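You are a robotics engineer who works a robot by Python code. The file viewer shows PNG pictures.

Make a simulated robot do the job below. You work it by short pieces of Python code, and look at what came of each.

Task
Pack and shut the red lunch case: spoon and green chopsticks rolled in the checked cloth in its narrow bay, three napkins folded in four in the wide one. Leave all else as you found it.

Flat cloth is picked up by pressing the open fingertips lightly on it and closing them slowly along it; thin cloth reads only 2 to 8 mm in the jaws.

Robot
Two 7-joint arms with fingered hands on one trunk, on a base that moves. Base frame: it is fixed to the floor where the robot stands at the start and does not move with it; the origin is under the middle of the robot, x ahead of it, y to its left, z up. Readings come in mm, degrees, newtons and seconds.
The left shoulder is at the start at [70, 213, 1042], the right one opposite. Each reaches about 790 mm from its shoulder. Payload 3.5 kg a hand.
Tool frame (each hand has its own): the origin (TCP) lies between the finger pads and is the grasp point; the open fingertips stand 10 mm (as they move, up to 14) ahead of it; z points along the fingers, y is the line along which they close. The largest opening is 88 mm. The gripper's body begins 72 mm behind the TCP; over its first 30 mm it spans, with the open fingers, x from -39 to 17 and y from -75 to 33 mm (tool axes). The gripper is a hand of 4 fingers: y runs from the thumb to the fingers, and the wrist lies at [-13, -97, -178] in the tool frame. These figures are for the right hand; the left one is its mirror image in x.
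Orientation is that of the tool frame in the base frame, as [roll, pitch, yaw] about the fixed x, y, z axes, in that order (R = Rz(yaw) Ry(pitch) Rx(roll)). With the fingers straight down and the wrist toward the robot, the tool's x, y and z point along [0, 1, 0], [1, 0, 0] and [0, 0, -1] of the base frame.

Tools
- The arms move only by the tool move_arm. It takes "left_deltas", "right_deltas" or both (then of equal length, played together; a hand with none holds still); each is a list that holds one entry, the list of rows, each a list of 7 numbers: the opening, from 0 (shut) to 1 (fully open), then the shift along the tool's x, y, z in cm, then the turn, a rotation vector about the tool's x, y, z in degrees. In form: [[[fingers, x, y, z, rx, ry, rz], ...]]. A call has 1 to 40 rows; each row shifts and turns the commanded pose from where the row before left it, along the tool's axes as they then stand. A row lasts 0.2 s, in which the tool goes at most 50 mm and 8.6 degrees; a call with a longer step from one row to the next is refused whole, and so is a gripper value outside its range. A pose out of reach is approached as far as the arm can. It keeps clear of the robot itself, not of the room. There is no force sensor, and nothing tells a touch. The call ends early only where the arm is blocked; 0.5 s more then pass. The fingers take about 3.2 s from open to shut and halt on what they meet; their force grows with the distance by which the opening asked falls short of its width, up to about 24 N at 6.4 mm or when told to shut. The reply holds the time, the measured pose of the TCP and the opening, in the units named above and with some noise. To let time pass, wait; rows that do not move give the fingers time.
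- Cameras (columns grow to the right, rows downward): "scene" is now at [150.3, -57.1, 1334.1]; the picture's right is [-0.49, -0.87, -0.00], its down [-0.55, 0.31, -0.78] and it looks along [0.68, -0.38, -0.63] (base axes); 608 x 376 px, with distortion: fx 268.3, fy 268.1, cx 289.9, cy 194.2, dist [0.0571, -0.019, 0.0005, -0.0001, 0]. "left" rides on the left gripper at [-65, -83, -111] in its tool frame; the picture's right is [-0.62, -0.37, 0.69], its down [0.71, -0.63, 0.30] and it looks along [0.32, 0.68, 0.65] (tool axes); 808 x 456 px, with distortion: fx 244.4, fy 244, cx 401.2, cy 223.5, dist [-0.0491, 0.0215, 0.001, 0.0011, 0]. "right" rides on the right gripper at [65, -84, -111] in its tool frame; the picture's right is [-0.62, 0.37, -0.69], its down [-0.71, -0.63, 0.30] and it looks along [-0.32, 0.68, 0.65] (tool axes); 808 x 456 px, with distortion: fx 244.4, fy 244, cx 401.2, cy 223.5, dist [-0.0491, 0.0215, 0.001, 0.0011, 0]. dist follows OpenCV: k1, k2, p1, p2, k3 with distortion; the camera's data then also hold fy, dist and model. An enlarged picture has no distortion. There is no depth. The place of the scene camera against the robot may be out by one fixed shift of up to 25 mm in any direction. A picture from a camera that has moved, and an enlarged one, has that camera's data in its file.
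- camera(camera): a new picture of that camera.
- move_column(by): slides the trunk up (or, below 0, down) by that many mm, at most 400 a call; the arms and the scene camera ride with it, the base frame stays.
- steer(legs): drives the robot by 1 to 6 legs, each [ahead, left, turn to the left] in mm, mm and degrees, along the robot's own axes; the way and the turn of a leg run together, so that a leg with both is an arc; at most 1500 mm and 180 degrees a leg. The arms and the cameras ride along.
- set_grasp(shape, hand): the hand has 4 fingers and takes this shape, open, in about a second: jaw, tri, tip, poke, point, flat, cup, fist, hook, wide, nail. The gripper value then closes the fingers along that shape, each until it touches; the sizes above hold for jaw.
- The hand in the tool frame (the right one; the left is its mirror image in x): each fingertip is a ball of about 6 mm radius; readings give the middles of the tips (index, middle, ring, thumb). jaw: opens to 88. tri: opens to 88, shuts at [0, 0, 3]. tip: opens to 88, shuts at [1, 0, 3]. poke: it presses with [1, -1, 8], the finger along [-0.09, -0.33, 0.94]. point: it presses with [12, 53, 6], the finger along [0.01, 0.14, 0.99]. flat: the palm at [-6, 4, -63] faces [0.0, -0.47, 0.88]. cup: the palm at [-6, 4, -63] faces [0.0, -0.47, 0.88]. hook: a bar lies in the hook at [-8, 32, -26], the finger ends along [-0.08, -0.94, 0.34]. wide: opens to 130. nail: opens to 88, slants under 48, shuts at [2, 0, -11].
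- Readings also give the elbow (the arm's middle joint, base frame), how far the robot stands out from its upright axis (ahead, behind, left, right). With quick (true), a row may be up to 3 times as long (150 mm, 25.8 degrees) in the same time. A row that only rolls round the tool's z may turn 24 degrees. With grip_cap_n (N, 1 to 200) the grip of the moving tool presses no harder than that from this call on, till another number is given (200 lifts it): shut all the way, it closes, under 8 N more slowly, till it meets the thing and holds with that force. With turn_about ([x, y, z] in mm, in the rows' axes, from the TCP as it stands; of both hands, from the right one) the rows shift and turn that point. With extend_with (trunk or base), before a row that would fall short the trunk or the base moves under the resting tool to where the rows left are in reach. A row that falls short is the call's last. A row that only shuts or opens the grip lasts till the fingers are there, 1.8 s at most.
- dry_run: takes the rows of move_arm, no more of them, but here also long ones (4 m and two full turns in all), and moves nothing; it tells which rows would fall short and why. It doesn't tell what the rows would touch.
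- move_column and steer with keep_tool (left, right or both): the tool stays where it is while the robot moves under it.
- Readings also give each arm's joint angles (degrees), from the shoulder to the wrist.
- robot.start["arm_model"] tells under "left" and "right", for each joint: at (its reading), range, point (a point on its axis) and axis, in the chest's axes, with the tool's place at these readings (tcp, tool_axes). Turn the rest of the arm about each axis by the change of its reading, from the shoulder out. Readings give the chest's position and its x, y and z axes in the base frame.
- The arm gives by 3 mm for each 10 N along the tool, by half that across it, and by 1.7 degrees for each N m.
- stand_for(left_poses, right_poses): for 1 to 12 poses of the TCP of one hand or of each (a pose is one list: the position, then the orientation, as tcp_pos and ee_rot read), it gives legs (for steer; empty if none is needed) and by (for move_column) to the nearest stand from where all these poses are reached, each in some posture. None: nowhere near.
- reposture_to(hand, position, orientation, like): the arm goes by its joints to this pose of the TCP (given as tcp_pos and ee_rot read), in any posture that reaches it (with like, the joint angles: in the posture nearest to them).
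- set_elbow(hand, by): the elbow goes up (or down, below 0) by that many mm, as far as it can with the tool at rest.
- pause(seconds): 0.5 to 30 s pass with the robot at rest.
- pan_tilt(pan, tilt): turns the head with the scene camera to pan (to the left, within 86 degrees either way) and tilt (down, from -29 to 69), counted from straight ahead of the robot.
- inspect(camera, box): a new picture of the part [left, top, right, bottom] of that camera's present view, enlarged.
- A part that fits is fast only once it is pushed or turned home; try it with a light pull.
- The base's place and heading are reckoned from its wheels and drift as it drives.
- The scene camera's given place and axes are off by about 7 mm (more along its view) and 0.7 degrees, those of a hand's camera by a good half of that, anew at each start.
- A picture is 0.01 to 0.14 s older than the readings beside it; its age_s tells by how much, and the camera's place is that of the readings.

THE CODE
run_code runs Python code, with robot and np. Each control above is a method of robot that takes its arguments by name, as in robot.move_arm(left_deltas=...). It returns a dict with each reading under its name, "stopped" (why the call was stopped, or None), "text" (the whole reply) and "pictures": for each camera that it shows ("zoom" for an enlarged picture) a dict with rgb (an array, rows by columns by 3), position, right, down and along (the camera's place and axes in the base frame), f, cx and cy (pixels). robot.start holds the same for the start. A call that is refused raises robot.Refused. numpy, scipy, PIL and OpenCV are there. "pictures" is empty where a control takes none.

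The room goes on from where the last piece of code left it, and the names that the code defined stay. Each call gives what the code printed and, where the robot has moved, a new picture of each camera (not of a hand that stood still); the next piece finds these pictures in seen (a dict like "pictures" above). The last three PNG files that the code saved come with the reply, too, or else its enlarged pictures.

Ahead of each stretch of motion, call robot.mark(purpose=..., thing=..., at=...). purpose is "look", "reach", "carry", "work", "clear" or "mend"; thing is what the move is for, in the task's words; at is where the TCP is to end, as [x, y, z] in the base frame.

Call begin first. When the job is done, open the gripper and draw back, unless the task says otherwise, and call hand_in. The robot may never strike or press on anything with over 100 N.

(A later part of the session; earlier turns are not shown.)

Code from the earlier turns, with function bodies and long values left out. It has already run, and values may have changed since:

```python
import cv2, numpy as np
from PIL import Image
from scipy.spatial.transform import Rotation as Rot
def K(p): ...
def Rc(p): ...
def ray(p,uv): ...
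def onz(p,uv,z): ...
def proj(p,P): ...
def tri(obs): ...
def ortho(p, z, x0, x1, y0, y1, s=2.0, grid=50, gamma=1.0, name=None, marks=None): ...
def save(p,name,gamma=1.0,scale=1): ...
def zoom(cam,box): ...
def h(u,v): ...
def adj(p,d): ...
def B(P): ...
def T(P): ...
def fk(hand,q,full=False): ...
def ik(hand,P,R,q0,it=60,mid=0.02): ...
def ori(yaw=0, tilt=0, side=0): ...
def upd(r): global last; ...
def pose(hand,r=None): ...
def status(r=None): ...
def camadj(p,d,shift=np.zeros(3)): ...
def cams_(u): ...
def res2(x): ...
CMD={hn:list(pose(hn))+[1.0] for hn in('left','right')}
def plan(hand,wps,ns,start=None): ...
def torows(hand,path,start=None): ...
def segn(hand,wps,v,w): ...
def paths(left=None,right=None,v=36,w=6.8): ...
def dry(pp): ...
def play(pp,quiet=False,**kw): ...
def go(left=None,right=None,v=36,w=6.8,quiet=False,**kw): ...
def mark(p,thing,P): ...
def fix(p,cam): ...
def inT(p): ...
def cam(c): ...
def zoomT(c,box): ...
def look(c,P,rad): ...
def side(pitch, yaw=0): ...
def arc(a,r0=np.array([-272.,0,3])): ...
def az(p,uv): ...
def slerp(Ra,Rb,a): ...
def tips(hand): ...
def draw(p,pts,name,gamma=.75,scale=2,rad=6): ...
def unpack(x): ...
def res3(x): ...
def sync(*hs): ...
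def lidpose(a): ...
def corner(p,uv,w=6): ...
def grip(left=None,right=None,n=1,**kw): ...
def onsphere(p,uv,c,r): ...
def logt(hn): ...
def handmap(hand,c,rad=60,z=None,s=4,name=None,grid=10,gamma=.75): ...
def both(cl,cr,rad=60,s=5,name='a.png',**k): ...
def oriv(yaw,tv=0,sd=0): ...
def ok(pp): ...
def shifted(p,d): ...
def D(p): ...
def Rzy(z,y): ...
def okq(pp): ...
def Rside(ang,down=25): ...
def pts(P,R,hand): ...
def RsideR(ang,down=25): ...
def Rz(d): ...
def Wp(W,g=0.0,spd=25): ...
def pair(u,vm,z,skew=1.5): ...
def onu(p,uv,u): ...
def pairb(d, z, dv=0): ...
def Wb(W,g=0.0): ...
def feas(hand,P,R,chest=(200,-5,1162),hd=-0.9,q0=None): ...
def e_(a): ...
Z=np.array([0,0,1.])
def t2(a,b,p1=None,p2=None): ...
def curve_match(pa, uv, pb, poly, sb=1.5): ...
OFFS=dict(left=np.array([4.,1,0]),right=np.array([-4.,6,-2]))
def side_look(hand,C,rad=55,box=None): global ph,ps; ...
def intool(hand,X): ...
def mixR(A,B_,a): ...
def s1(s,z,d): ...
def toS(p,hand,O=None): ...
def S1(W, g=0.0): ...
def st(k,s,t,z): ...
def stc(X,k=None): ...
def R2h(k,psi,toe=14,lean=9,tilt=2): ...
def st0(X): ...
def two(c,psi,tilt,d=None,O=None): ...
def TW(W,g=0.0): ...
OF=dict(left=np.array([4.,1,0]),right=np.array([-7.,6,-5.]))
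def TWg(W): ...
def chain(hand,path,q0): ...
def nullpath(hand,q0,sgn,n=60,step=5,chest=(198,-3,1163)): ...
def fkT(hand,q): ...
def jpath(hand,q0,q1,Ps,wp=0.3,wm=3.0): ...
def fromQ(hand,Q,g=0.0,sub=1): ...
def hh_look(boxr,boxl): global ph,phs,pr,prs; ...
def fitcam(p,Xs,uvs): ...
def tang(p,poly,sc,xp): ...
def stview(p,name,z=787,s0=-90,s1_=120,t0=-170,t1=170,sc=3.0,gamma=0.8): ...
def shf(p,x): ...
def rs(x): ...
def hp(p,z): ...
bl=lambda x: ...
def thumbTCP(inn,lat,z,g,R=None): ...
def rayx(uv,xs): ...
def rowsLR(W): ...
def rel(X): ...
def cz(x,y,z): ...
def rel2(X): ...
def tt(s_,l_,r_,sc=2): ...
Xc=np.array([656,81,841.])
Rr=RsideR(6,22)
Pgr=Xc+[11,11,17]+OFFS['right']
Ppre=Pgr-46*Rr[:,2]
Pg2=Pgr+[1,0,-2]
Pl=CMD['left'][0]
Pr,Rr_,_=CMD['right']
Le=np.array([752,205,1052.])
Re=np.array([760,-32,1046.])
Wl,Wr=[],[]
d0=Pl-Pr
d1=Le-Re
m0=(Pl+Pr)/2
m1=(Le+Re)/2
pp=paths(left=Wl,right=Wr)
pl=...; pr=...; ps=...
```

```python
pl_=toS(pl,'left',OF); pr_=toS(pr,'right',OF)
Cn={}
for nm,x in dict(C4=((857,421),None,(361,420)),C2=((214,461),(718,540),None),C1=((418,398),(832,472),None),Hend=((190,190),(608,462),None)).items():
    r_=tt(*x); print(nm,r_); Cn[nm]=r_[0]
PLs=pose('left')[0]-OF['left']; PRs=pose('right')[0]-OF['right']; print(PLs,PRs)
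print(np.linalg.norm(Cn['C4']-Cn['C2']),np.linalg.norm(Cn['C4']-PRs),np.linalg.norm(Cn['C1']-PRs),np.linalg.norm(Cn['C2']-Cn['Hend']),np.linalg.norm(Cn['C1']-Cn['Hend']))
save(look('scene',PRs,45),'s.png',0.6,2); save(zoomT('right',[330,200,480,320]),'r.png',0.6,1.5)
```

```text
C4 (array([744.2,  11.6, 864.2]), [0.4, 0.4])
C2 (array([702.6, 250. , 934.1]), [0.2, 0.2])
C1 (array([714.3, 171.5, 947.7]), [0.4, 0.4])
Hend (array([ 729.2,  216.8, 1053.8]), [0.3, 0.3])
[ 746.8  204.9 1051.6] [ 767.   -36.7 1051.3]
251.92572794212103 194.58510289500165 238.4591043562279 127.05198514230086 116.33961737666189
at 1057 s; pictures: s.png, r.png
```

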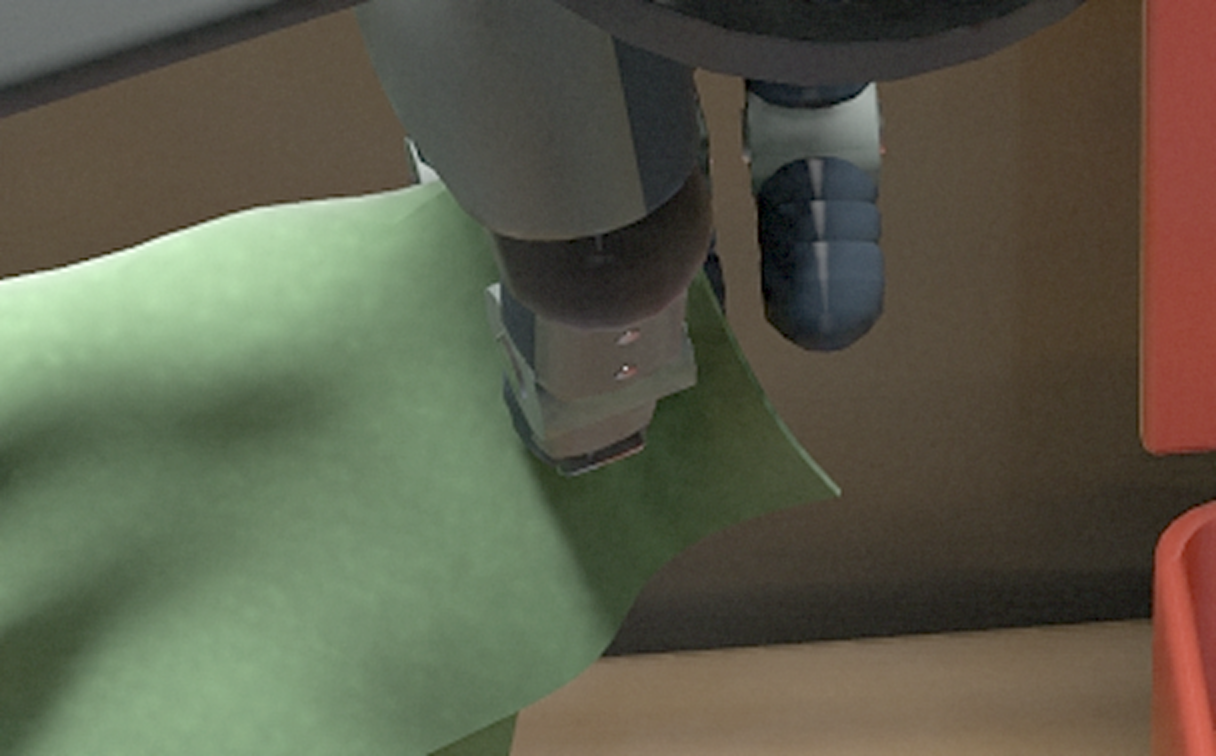

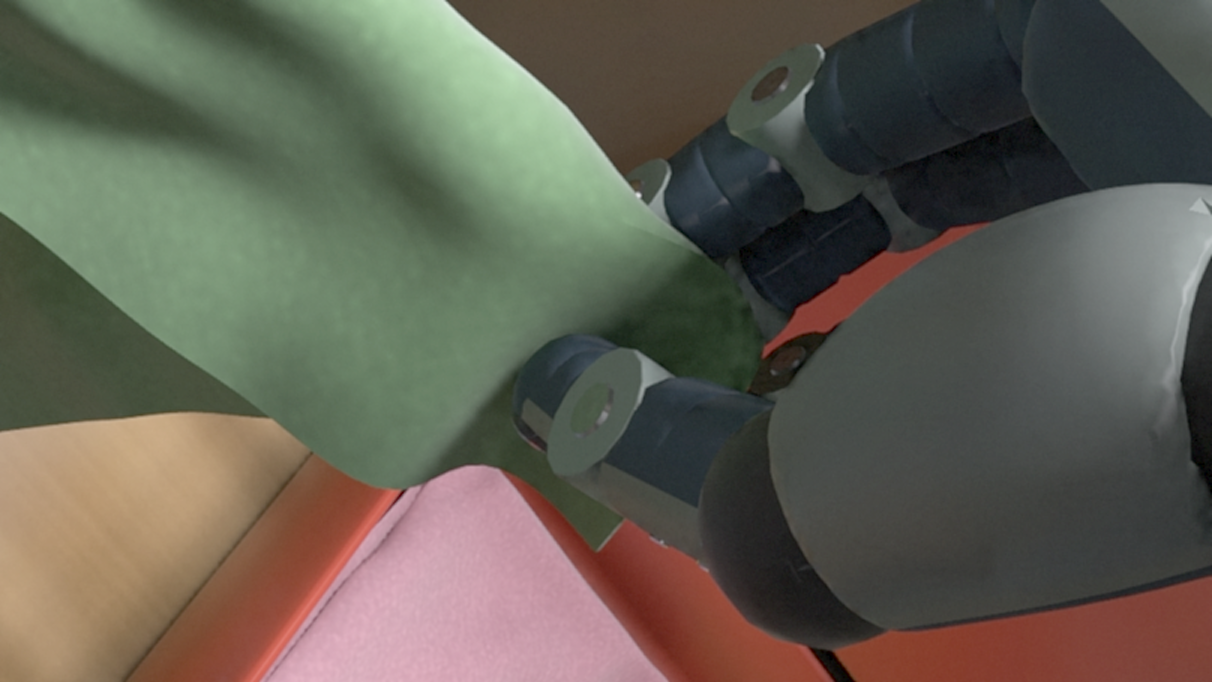

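```python
ee,nn=e_(80),e_(170); H0=np.array([850,200,0.])
def LR(dl,zl,dr,zr,tl,v):
    return (H0+dl*nn+zl*Z+OF['left'],ori(-5,tl),0,v),(H0-230*ee+dr*nn+zr*Z+OF['right'],ori(-6,tl),0,v)
Wd=[LR(25,965,25,1020,4,18),LR(0,924,0,992,8,12),LR(12,903,12,971,6,8),LR(62,892,62,960,0,12),LR(115,868,120,938,-4,14),LR(152,832,178,890,-6,14),LR(172,806,240,812,-8,14)]
mk=lambda W: paths(left=[w[0] for w in W],right=[w[1] for w in W])
pp=mk(Wd); print(len(pp['left']),[round(np.linalg.norm(a[0]-OF['left']-b[0]+OF['right'])) for a,b in zip(pp['left'],pp['right'])])
if ok(pp):
    mark('mend','green napkin',Wd[-1][1][0]); play(mk(Wd[:4]))
    ps=look('scene',[800,95,850],170); save(ps,'s.png',0.6,2)
    pr=cam('right'); save(pr,'r.png',0.7,1.5); pl=cam('left'); save(pl,'l.png',0.7,1.5)
```

```text
40 [241, 238, 236, 234, 234, 235, 236, 238, 239, 239, 240, 240, 240, 240, 240, 240, 240, 240, 240, 240, 240, 240, 240, 240, 240, 240, 240, 240, 240, 240, 239, 239, 238, 237, 237, 237, 238, 238, 239, 240]
left at [791.8 213.  892.2] err [-1.1  1.2  0.2] 0.2 deg w 3.1
right at [742.2  -9.  955.3] err [0.2 0.7 0.3] 0.3 deg w 10.1
at 1062 s; pictures: scene, right, left, s.png, r.png, l.png
```

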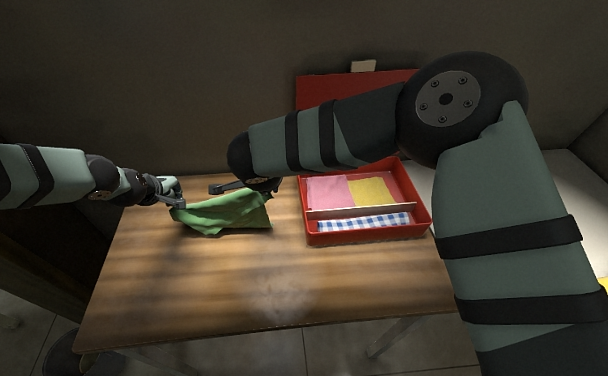

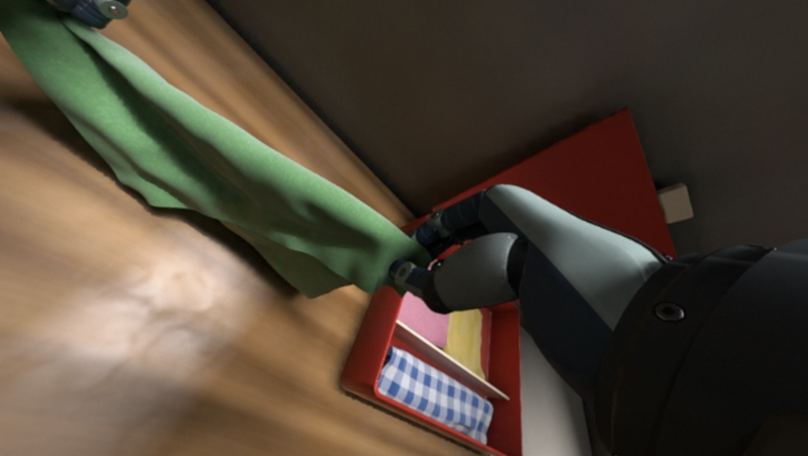

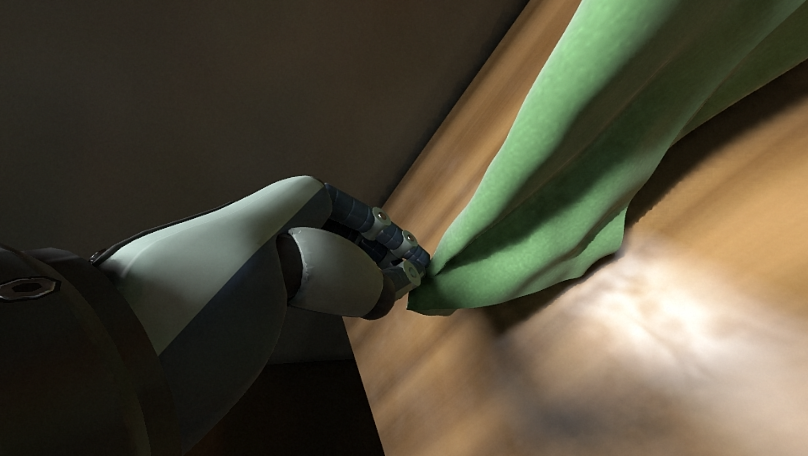

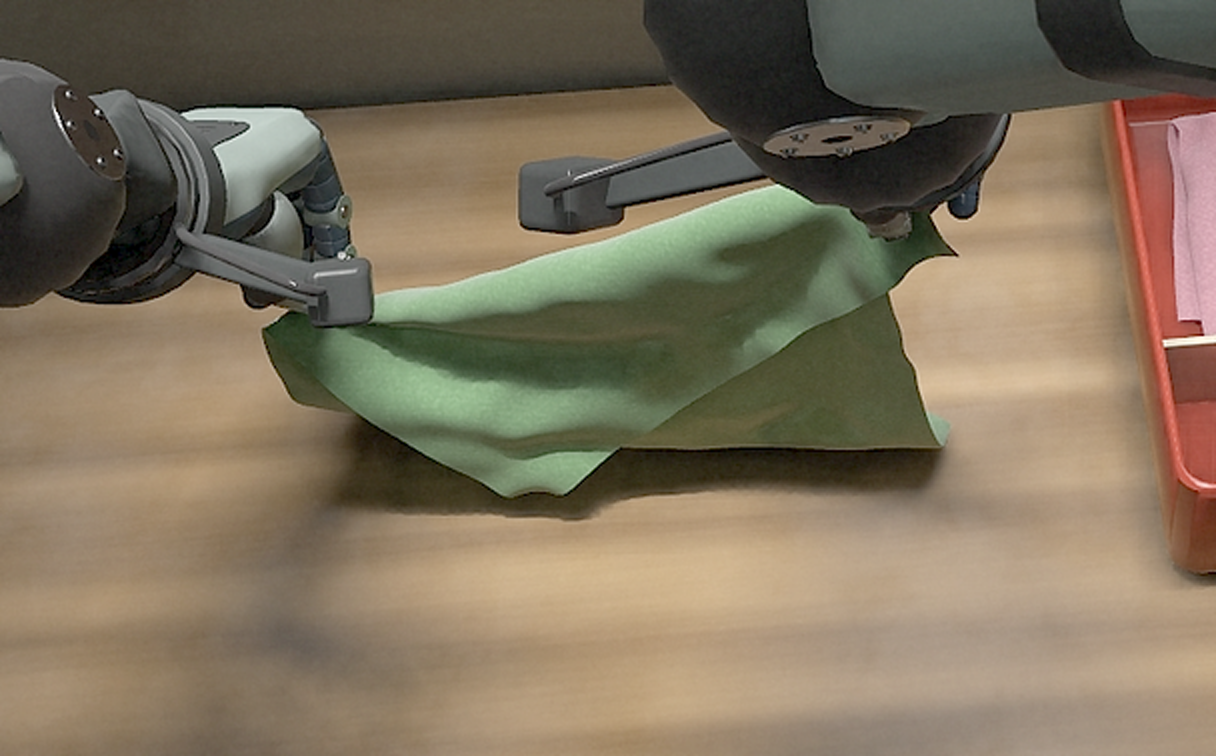

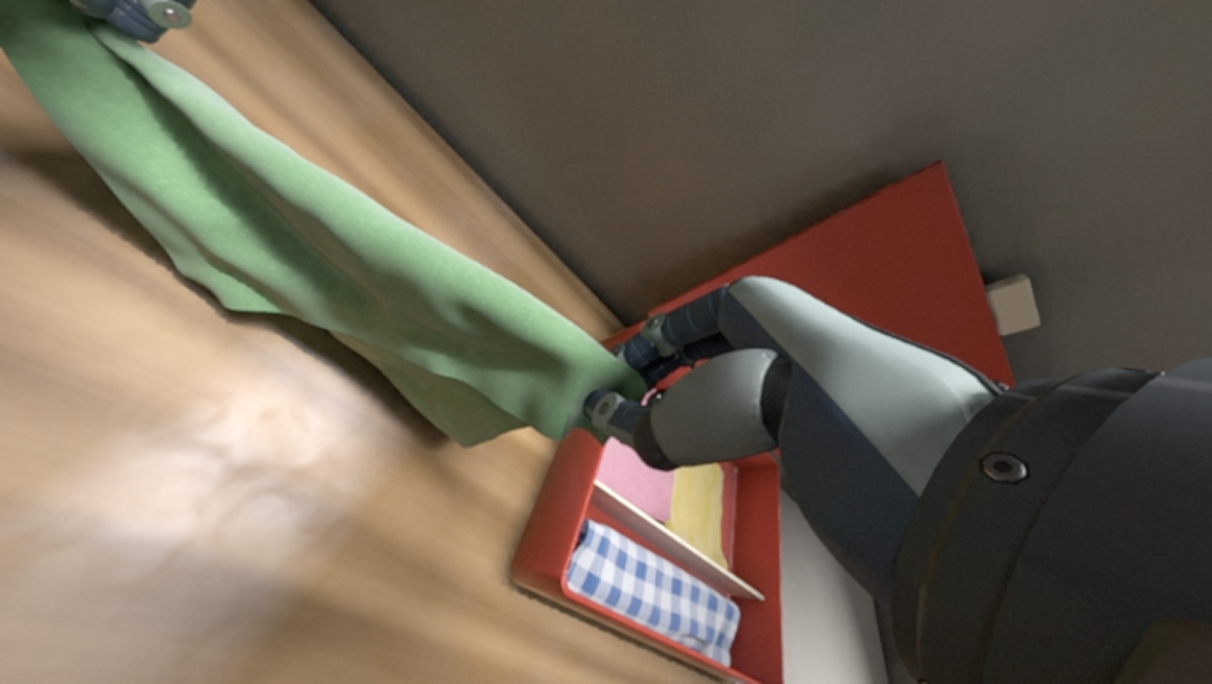

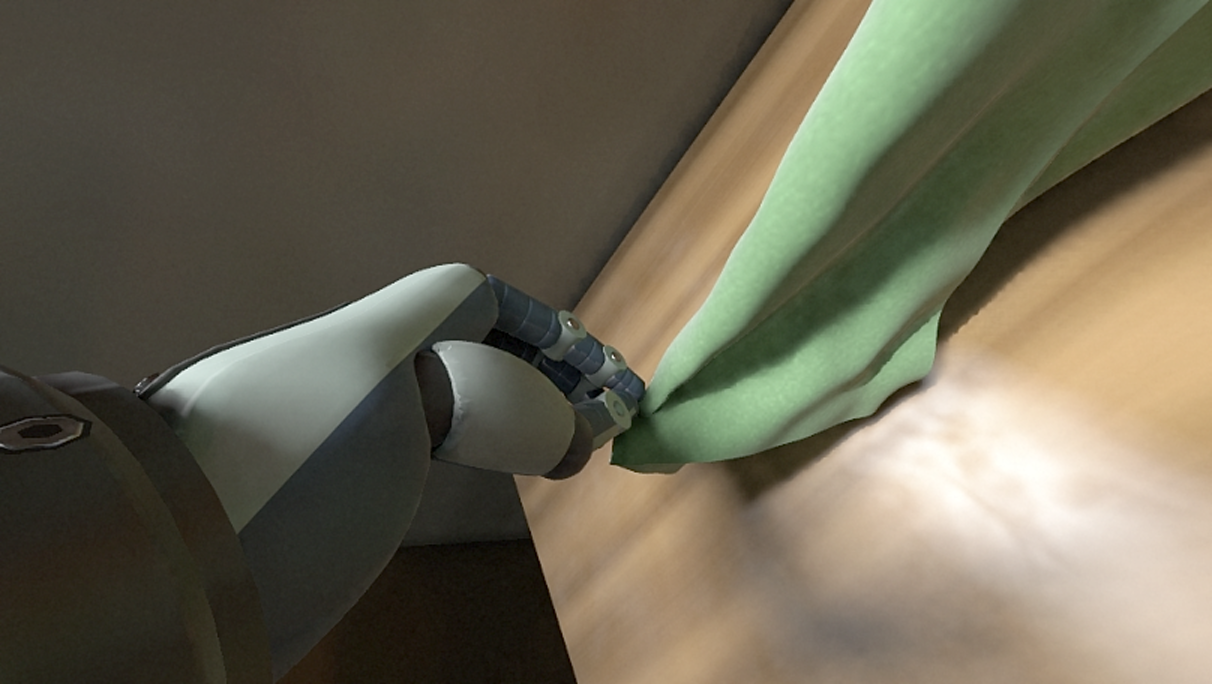

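```python
play(mk(Wd[4:]))
def uvview(p,name,u0=520,u1=860,v0=-80,v1=300,z=786,sc=2.6,gamma=0.75):
    uu=u1-(np.arange(int((u1-u0)*sc))+.5)/sc; vv=v1-(np.arange(int((v1-v0)*sc))+.5)/sc
    U_,V_=np.meshgrid(uu,vv,indexing='ij'); X=np.c_[U_.ravel(),V_.ravel(),np.full(U_.size,float(z))]
    uv=proj(p,X).reshape(*U_.shape,2).astype(np.float32)
    im=cv2.remap(np.ascontiguousarray(p['rgb']),uv[...,0],uv[...,1],cv2.INTER_CUBIC); im=(255*(im/255.)**gamma).astype(np.uint8); ov=im.copy()
    for s in range(500,1021,20): r=int((u1-s)*sc); cv2.line(ov,(0,r),(im.shape[1],r),(255,255,255),1)
    for s in range(-500,421,20): c=int((v1-s)*sc); cv2.line(ov,(c,0),(c,im.shape[0]),(255,255,255),1)
    im=cv2.addWeighted(ov,.22,im,.78,0)
    for s in range(500,1021,20): cv2.putText(im,str(s),(2,int((u1-s)*sc)-2),0,.4,(255,255,0),1)
    for s in range(-500,421,20): cv2.putText(im,str(s),(int((v1-s)*sc)+2,12),0,.4,(0,255,255),1)
    Image.fromarray(im).save(name)
ps=look('scene',[690,110,790],190); uvview(ps,'s.png')
uvview(toS(cam('right'),'right',OF),'r.png'); uvview(toS(cam('left'),'left',OF),'l.png')
```

```text
left at [683.3 232.2 805. ] err [-1.3  1.3 -1. ] 0.1 deg w 3.1
right at [567.3  21.2 807.2] err [0.6 0.  0.2] 0.1 deg w 6.2
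at 1067 s; pictures: scene, right, left, s.png, r.png, l.png
```

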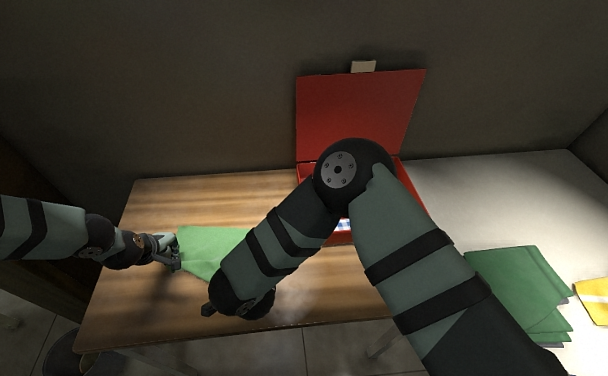

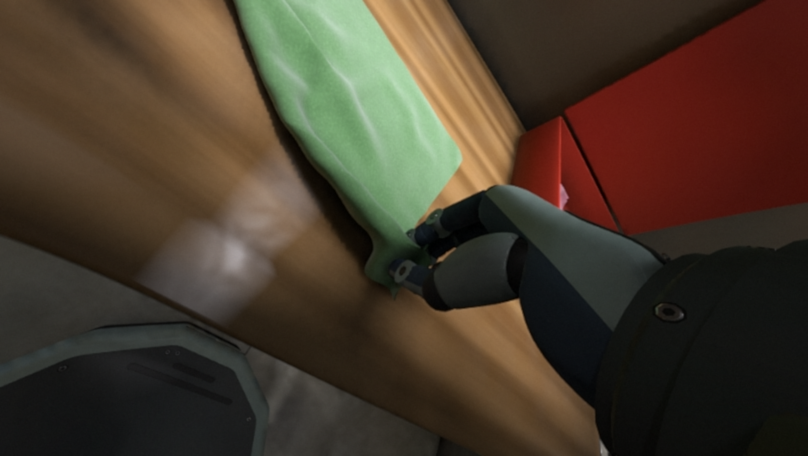

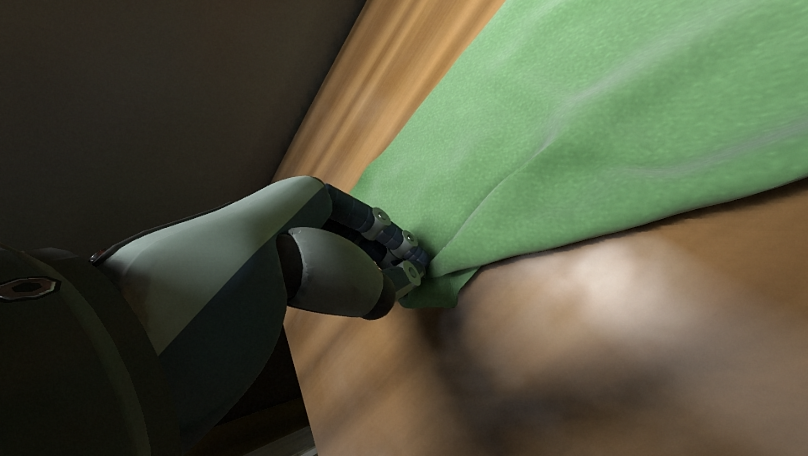

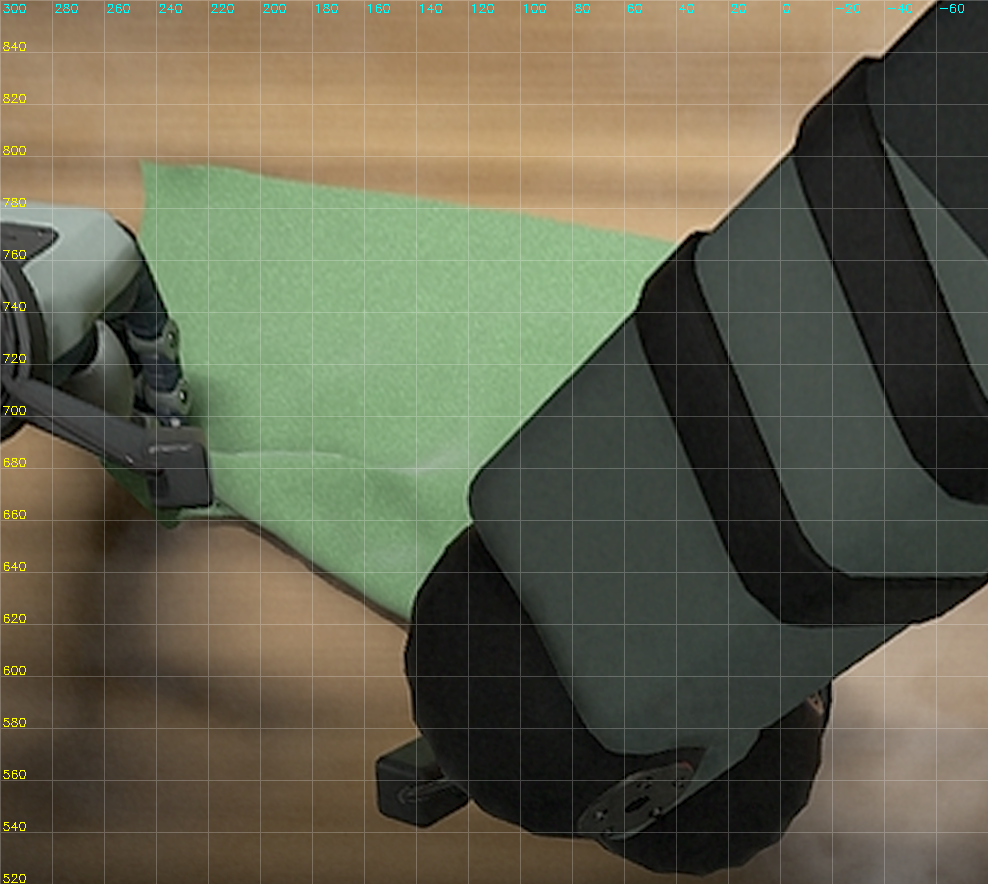

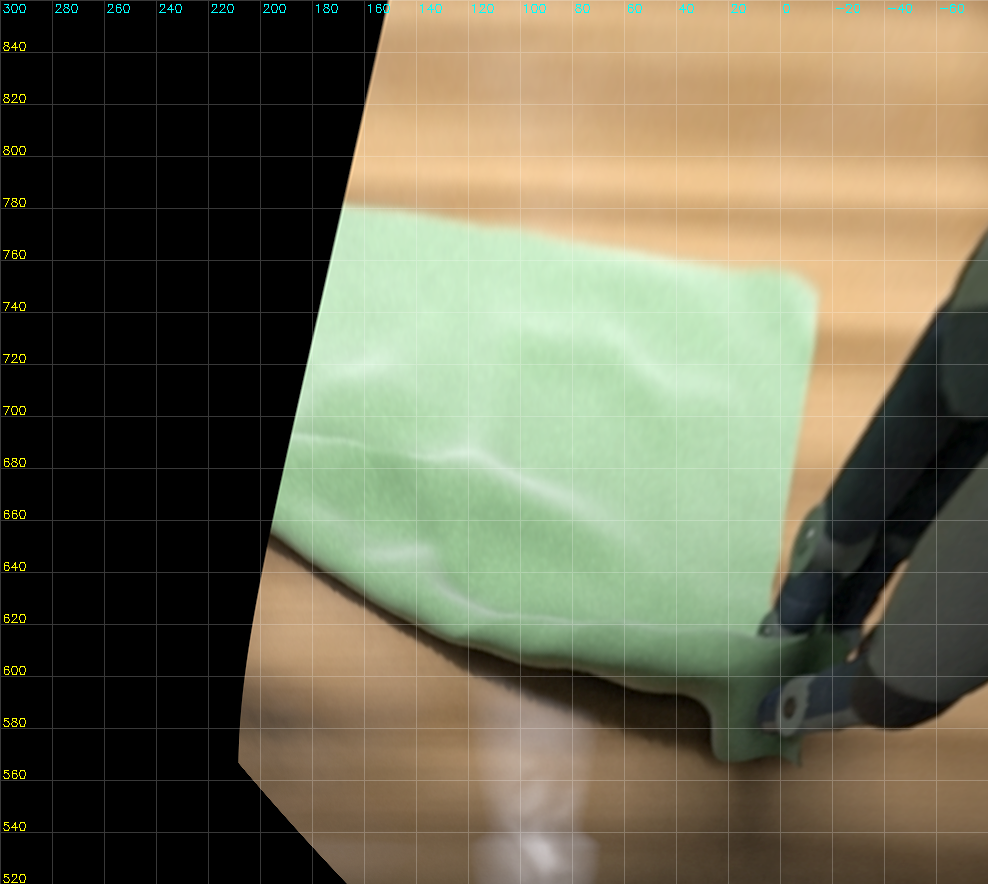

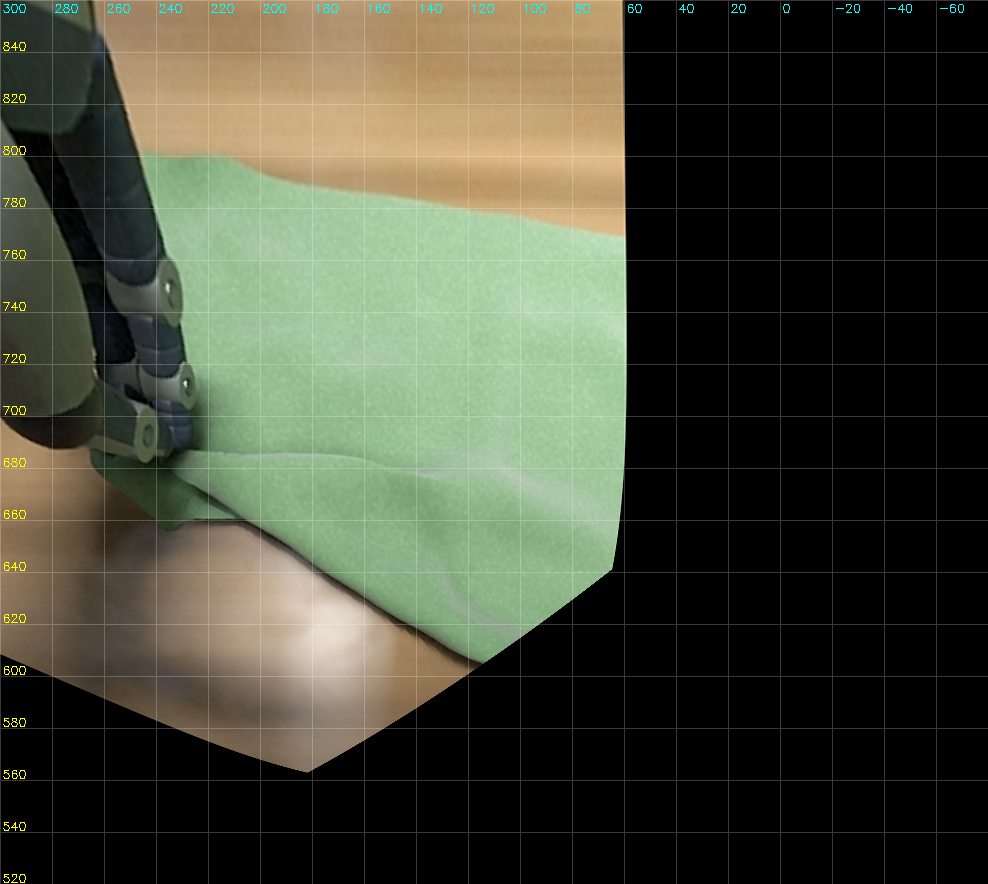

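```python
Pr,Rr_,_=CMD['right']; RQ=ori(-10,-1)
Qp=np.array([634,22,0.])+OF['right']*[1,1,0]
Wr=[(Pr+8*nn+2*Z,Rr_,0.35,None,5),(Pr+8*nn+22*Z-8*ee,Rr_,0.42,10),(Qp+[-22,-8,850],mixR(Rr_,RQ,.7),0.42,16),(Qp+[0,0,838],RQ,0.42,12)]
pp=paths(right=Wr); print(len(pp['right']))
if ok(pp):
    mark('reach','green napkin middle line',Qp+[0,0,788]); play(pp); status()
    pr=cam('right'); save(zoomT('right',[180,100,520,400]),'r0.png',0.7,1.5)
    kwv=dict(u0=530,u1=790,v0=-60,v1=200,sc=3.5)
    uvview(toS(pr,'right',OF),'r.png',**kwv); save(cam('left'),'l.png',0.7,1.5)
```

```text
15
right at [627.5  28.6 838. ] err [0.5 0.6 0. ] 0.2 deg w 36.7
left [683.5 232.2 805.1] z [-0.14, 0.01, -0.99] y [0.99, -0.08, -0.14] w 3.1 jaw q [116.0, 30.0, 18.0, 111.0, 17.0, 21.0, -28.0] elb [ 516.  349. 1256.]
right [627.5  28.6 838. ] z [-0.02, -0.0, -1.0] y [0.98, -0.17, -0.02] w 36.7 jaw q [108.0, -16.0, 54.0, 103.0, 68.0, 21.0, 38.0] elb [ 533. -116. 1232.]
t 1070.0 stopped None chest [ 199.3    1.9 1164.3] base [184.6, -45.8, -15.3]
at 1070 s; pictures: scene, right, r0.png, r.png, l.png
```

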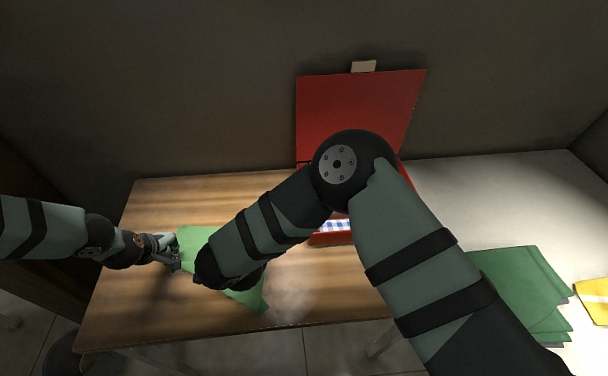

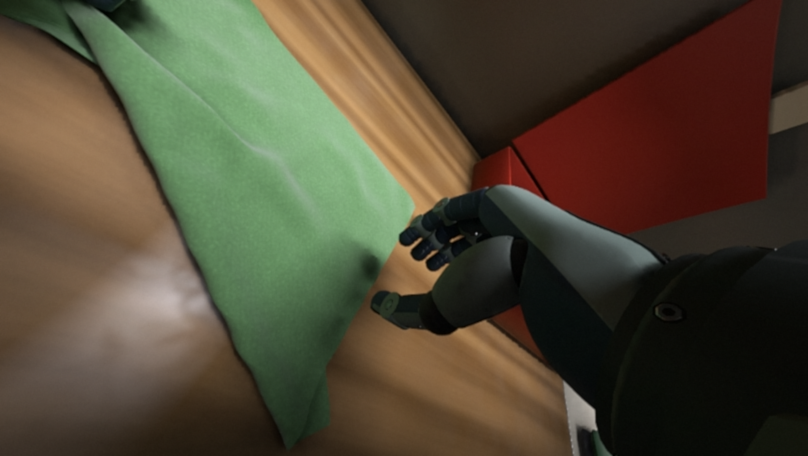

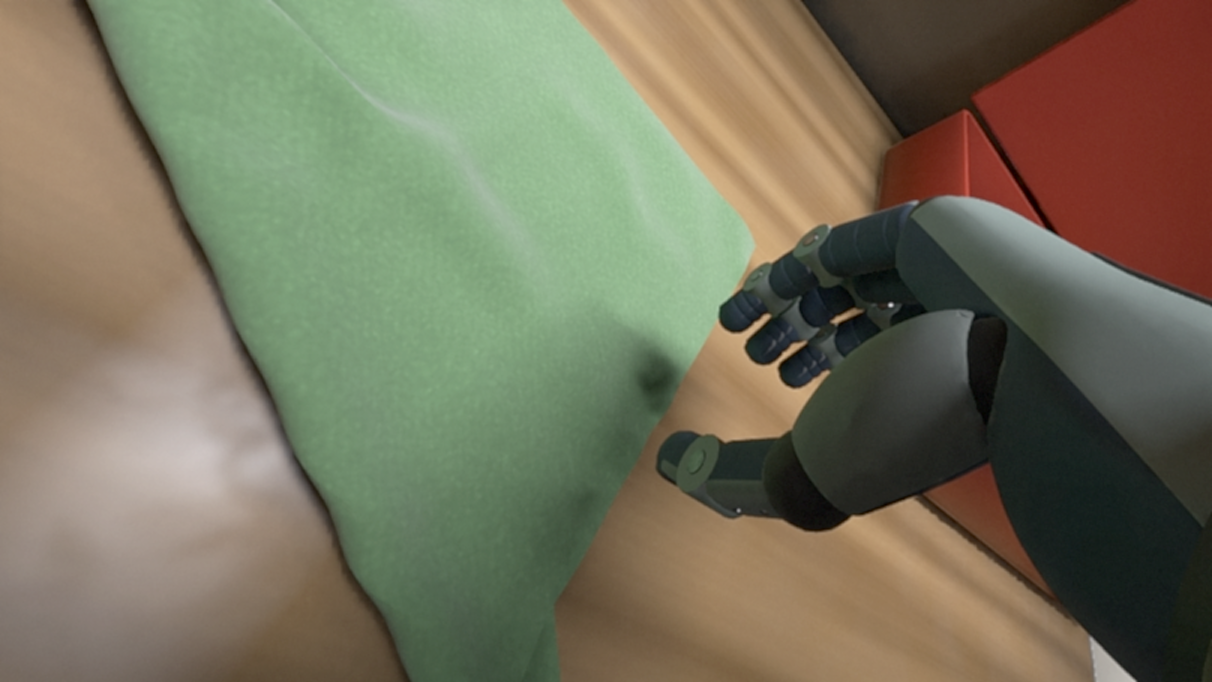

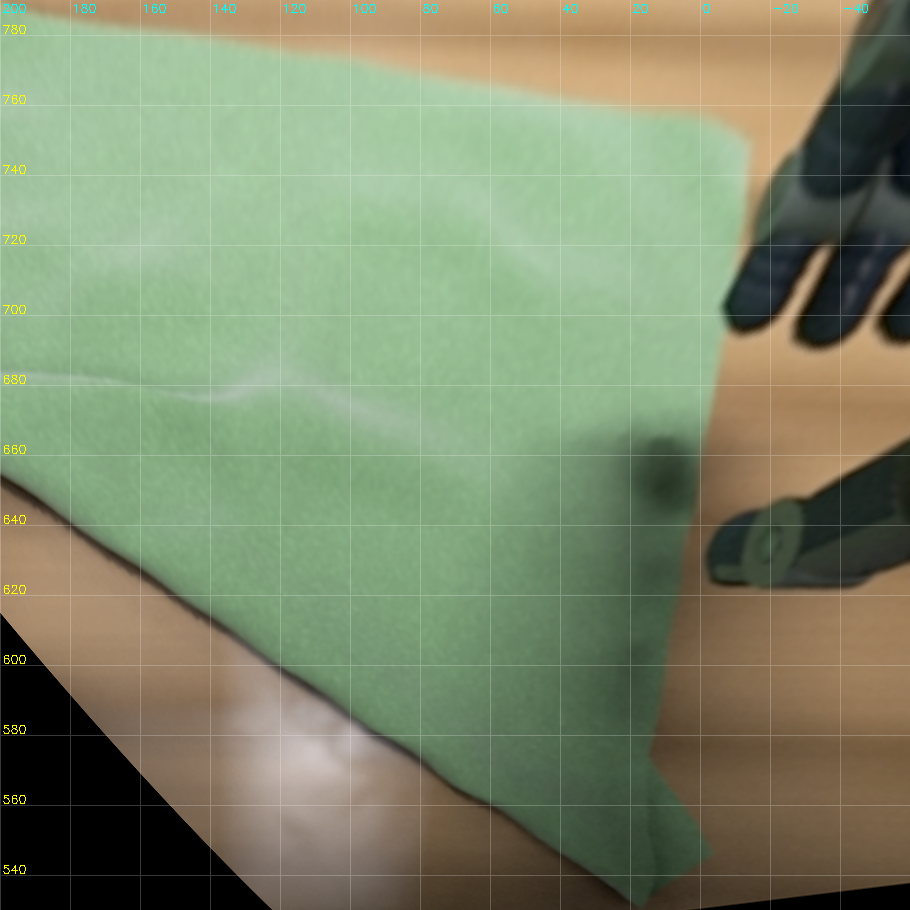

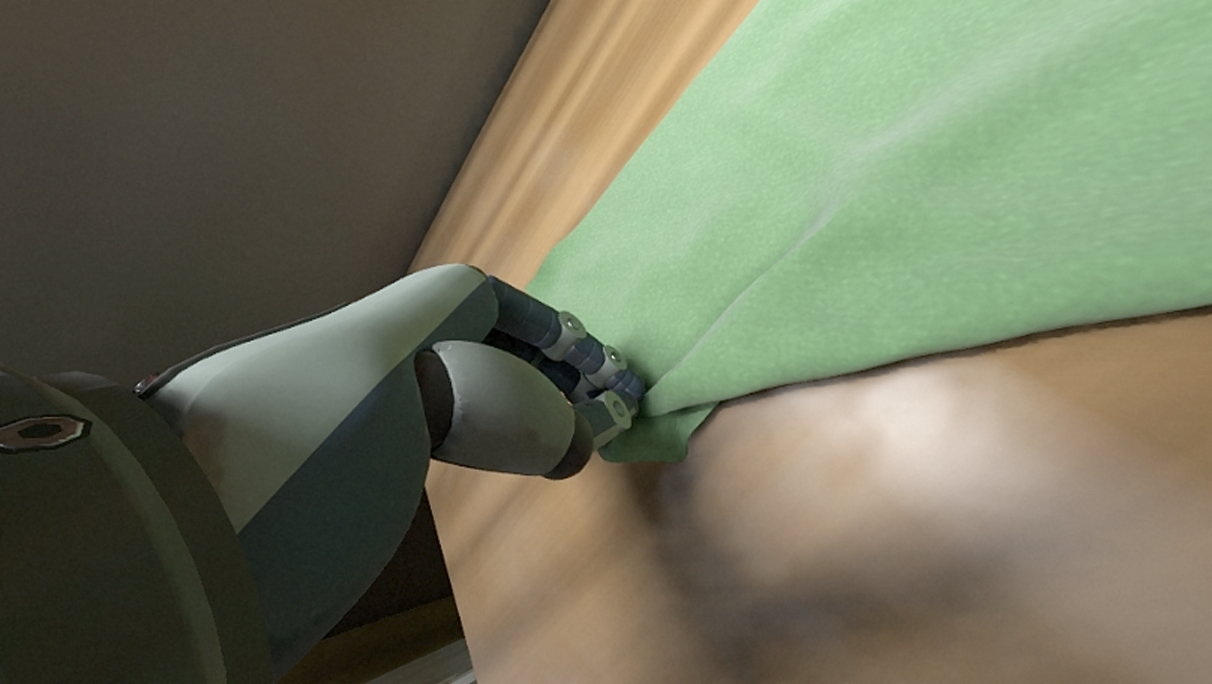

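```python
RQ=ori(-9,-0.5,3)
PQ=np.array([632,20.5,790.4])+OF['right']
mark('reach','green napkin middle line',PQ)
go(right=[(PQ+12*Z,RQ,0.42,14),(PQ,RQ,0.42,None,3)]); print(tips('right'))
go(right=[(PQ,RQ,0.0,None,9),(PQ,RQ,0.0,None,2)],grip_cap_n=12)
save(zoomT('right',[300,190,500,350]),'r0.png',0.6,1.5)
go(right=[(PQ+20*Z,RQ,0.0,6)])
save(zoomT('right',[240,130,520,400]),'r.png',0.6,1.5)
```

```text
right at [625.8  26.4 787.1] err [ 0.8 -0.1  1.7] 0.2 deg w 37.1
[[650.4  27.5 783.8]
 [649.1  13.4 783.2]
 [646.4  -0.9 786. ]
 [601.   30.6 785.4]]
right at [625.5  26.7 786.4] err [0.5 0.2 1. ] 0.2 deg w 9.0
right at [625.1  27.3 805.5] err [0.1 0.8 0.1] 0.2 deg w 0.0
at 1076 s; pictures: scene, right, r0.png, r.png
```

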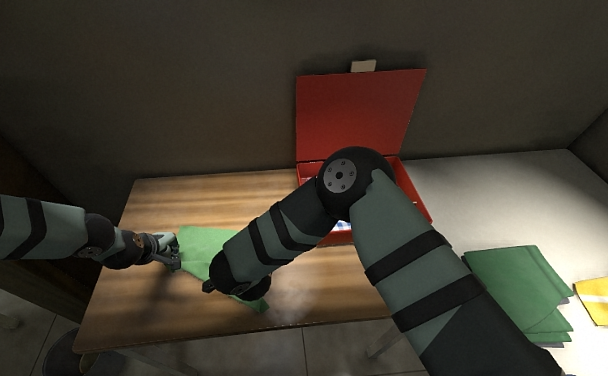

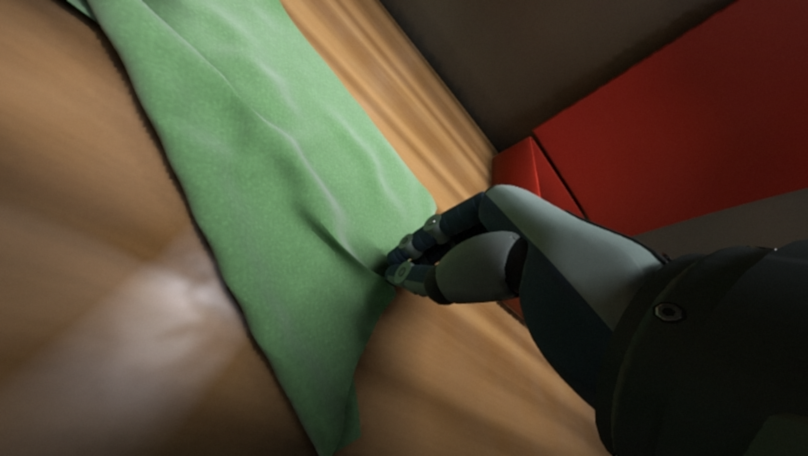

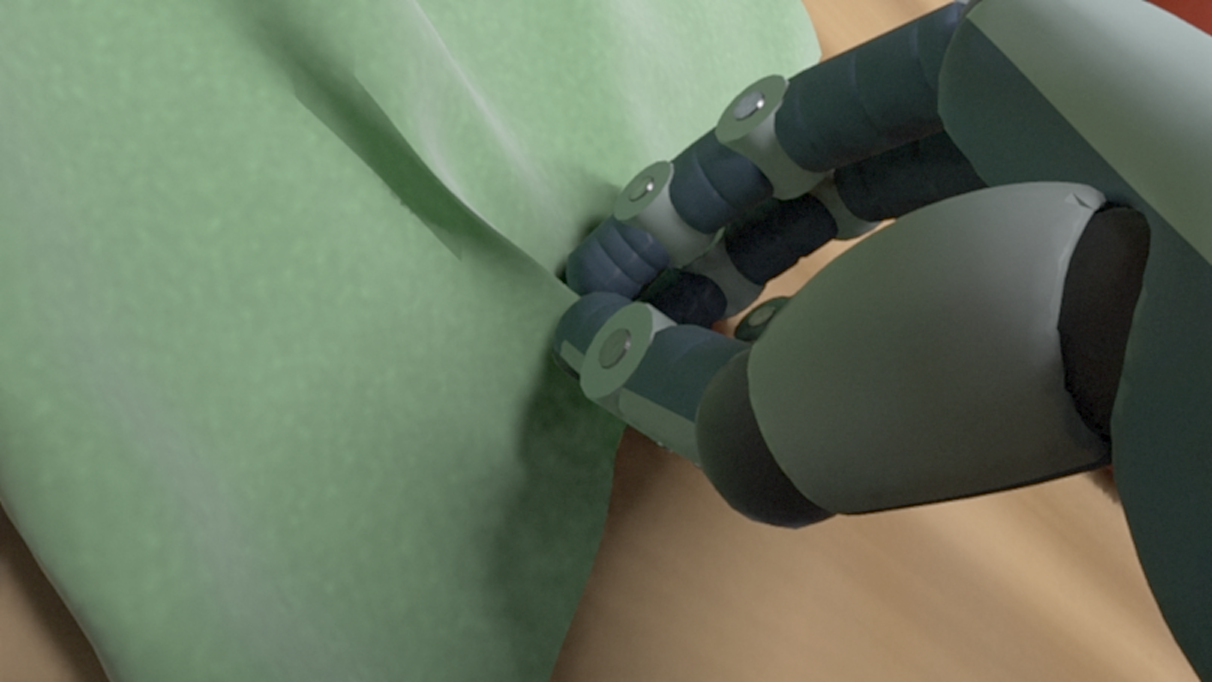

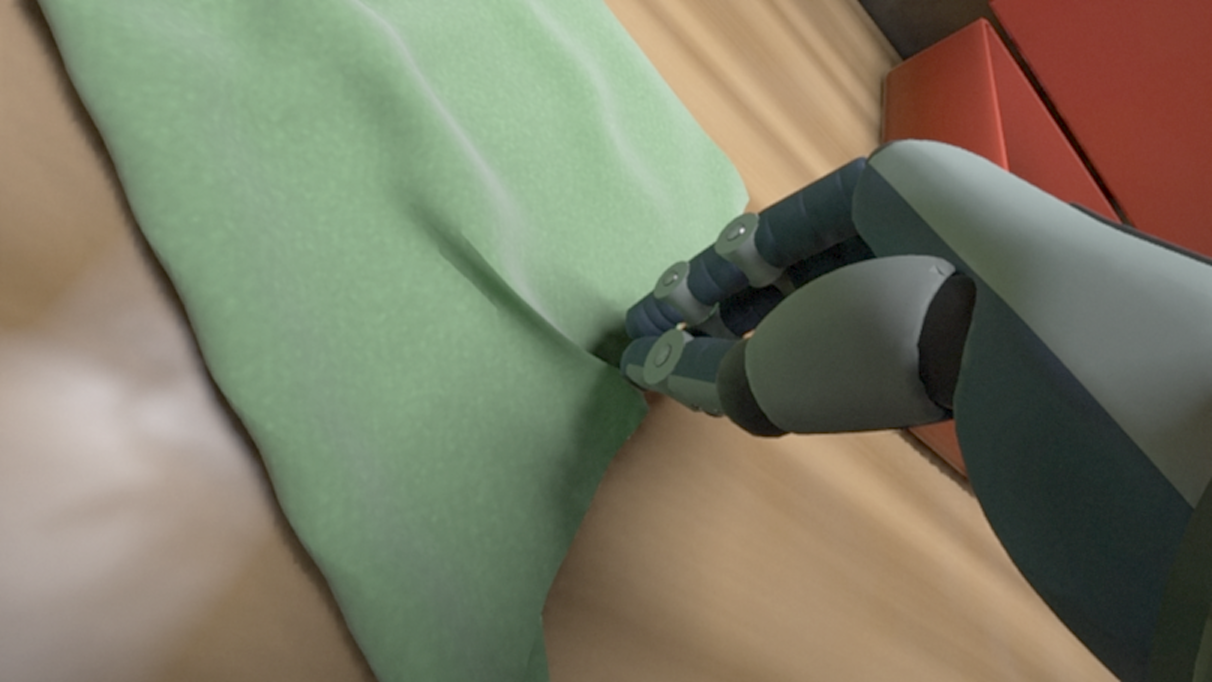

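```python
pr=cam('right'); uvview(toS(pr,'right',OF),'r.png',u0=520,u1=780,v0=-60,v1=160,sc=3.6)
save(zoomT('right',[310,215,440,330]),'r0.png',0.5,1.5); print(tips('right'))
```

```text
[[630.8  31.2 802. ]
 [627.5  18.5 801.9]
 [624.    4.6 804.7]
 [621.5  28.1 801.7]]
at 1076 s; pictures: r.png, r0.png
```

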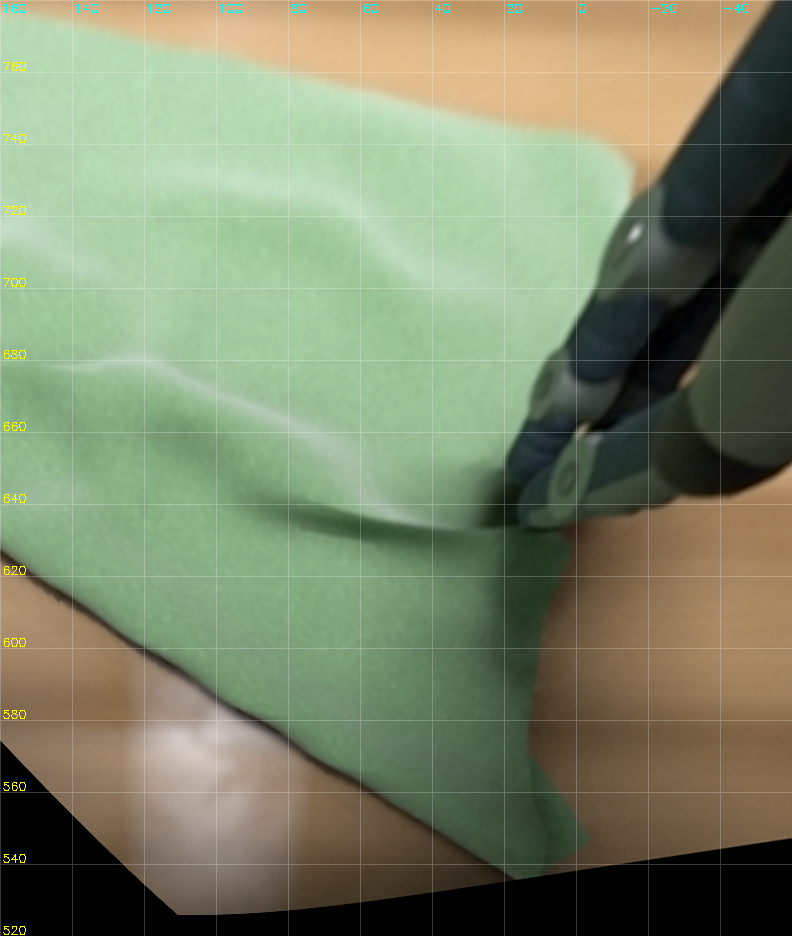

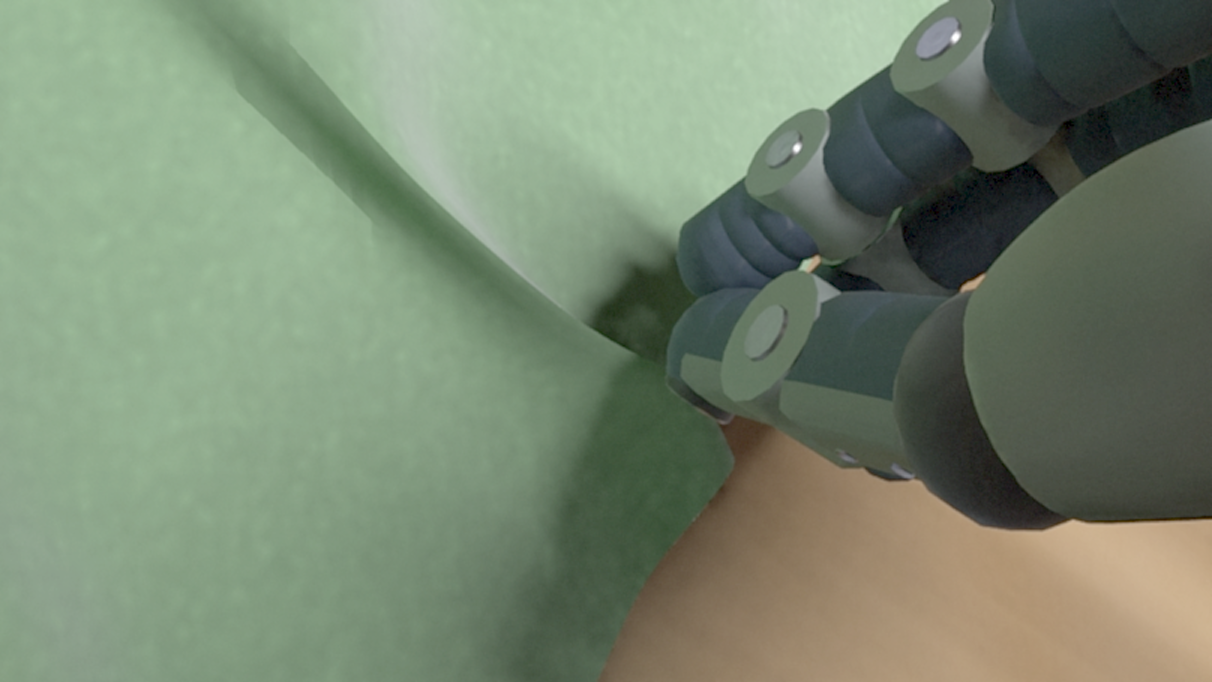

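```python
RQ=ori(-9,2.2,3)
PQ=np.array([628.5,21.5,791.3])+OF['right']
mark('mend','green napkin middle line',PQ)
go(right=[(PQ+10*Z,RQ,0.44,None,7),(PQ,RQ,0.44,None,3)]); print(tips('right'))
go(right=[(PQ,RQ,0.0,None,10),(PQ,RQ,0.0,None,3)],grip_cap_n=14); print(tips('right'))
save(zoomT('right',[310,200,470,330]),'r0.png',0.5,1.5)
pr=cam('right'); uvview(toS(pr,'right',OF),'r.png',u0=520,u1=780,v0=-60,v1=160,sc=3.2)
```

```text
right at [621.6  27.4 788.2] err [ 0.1 -0.1  1.9] 0.4 deg w 37.4
[[648.   28.4 786.5]
 [645.6  13.2 786. ]
 [642.5  -0.1 788. ]
 [597.   31.2 785.5]]
right at [621.8  27.9 786.8] err [0.3 0.4 0.5] 0.4 deg w 5.9
[[630.2  31.6 783.9]
 [626.8  17.9 785.3]
 [621.9   3.6 784.7]
 [619.9  29.8 786.8]]
at 1082 s; pictures: scene, right, r0.png, r.png
```

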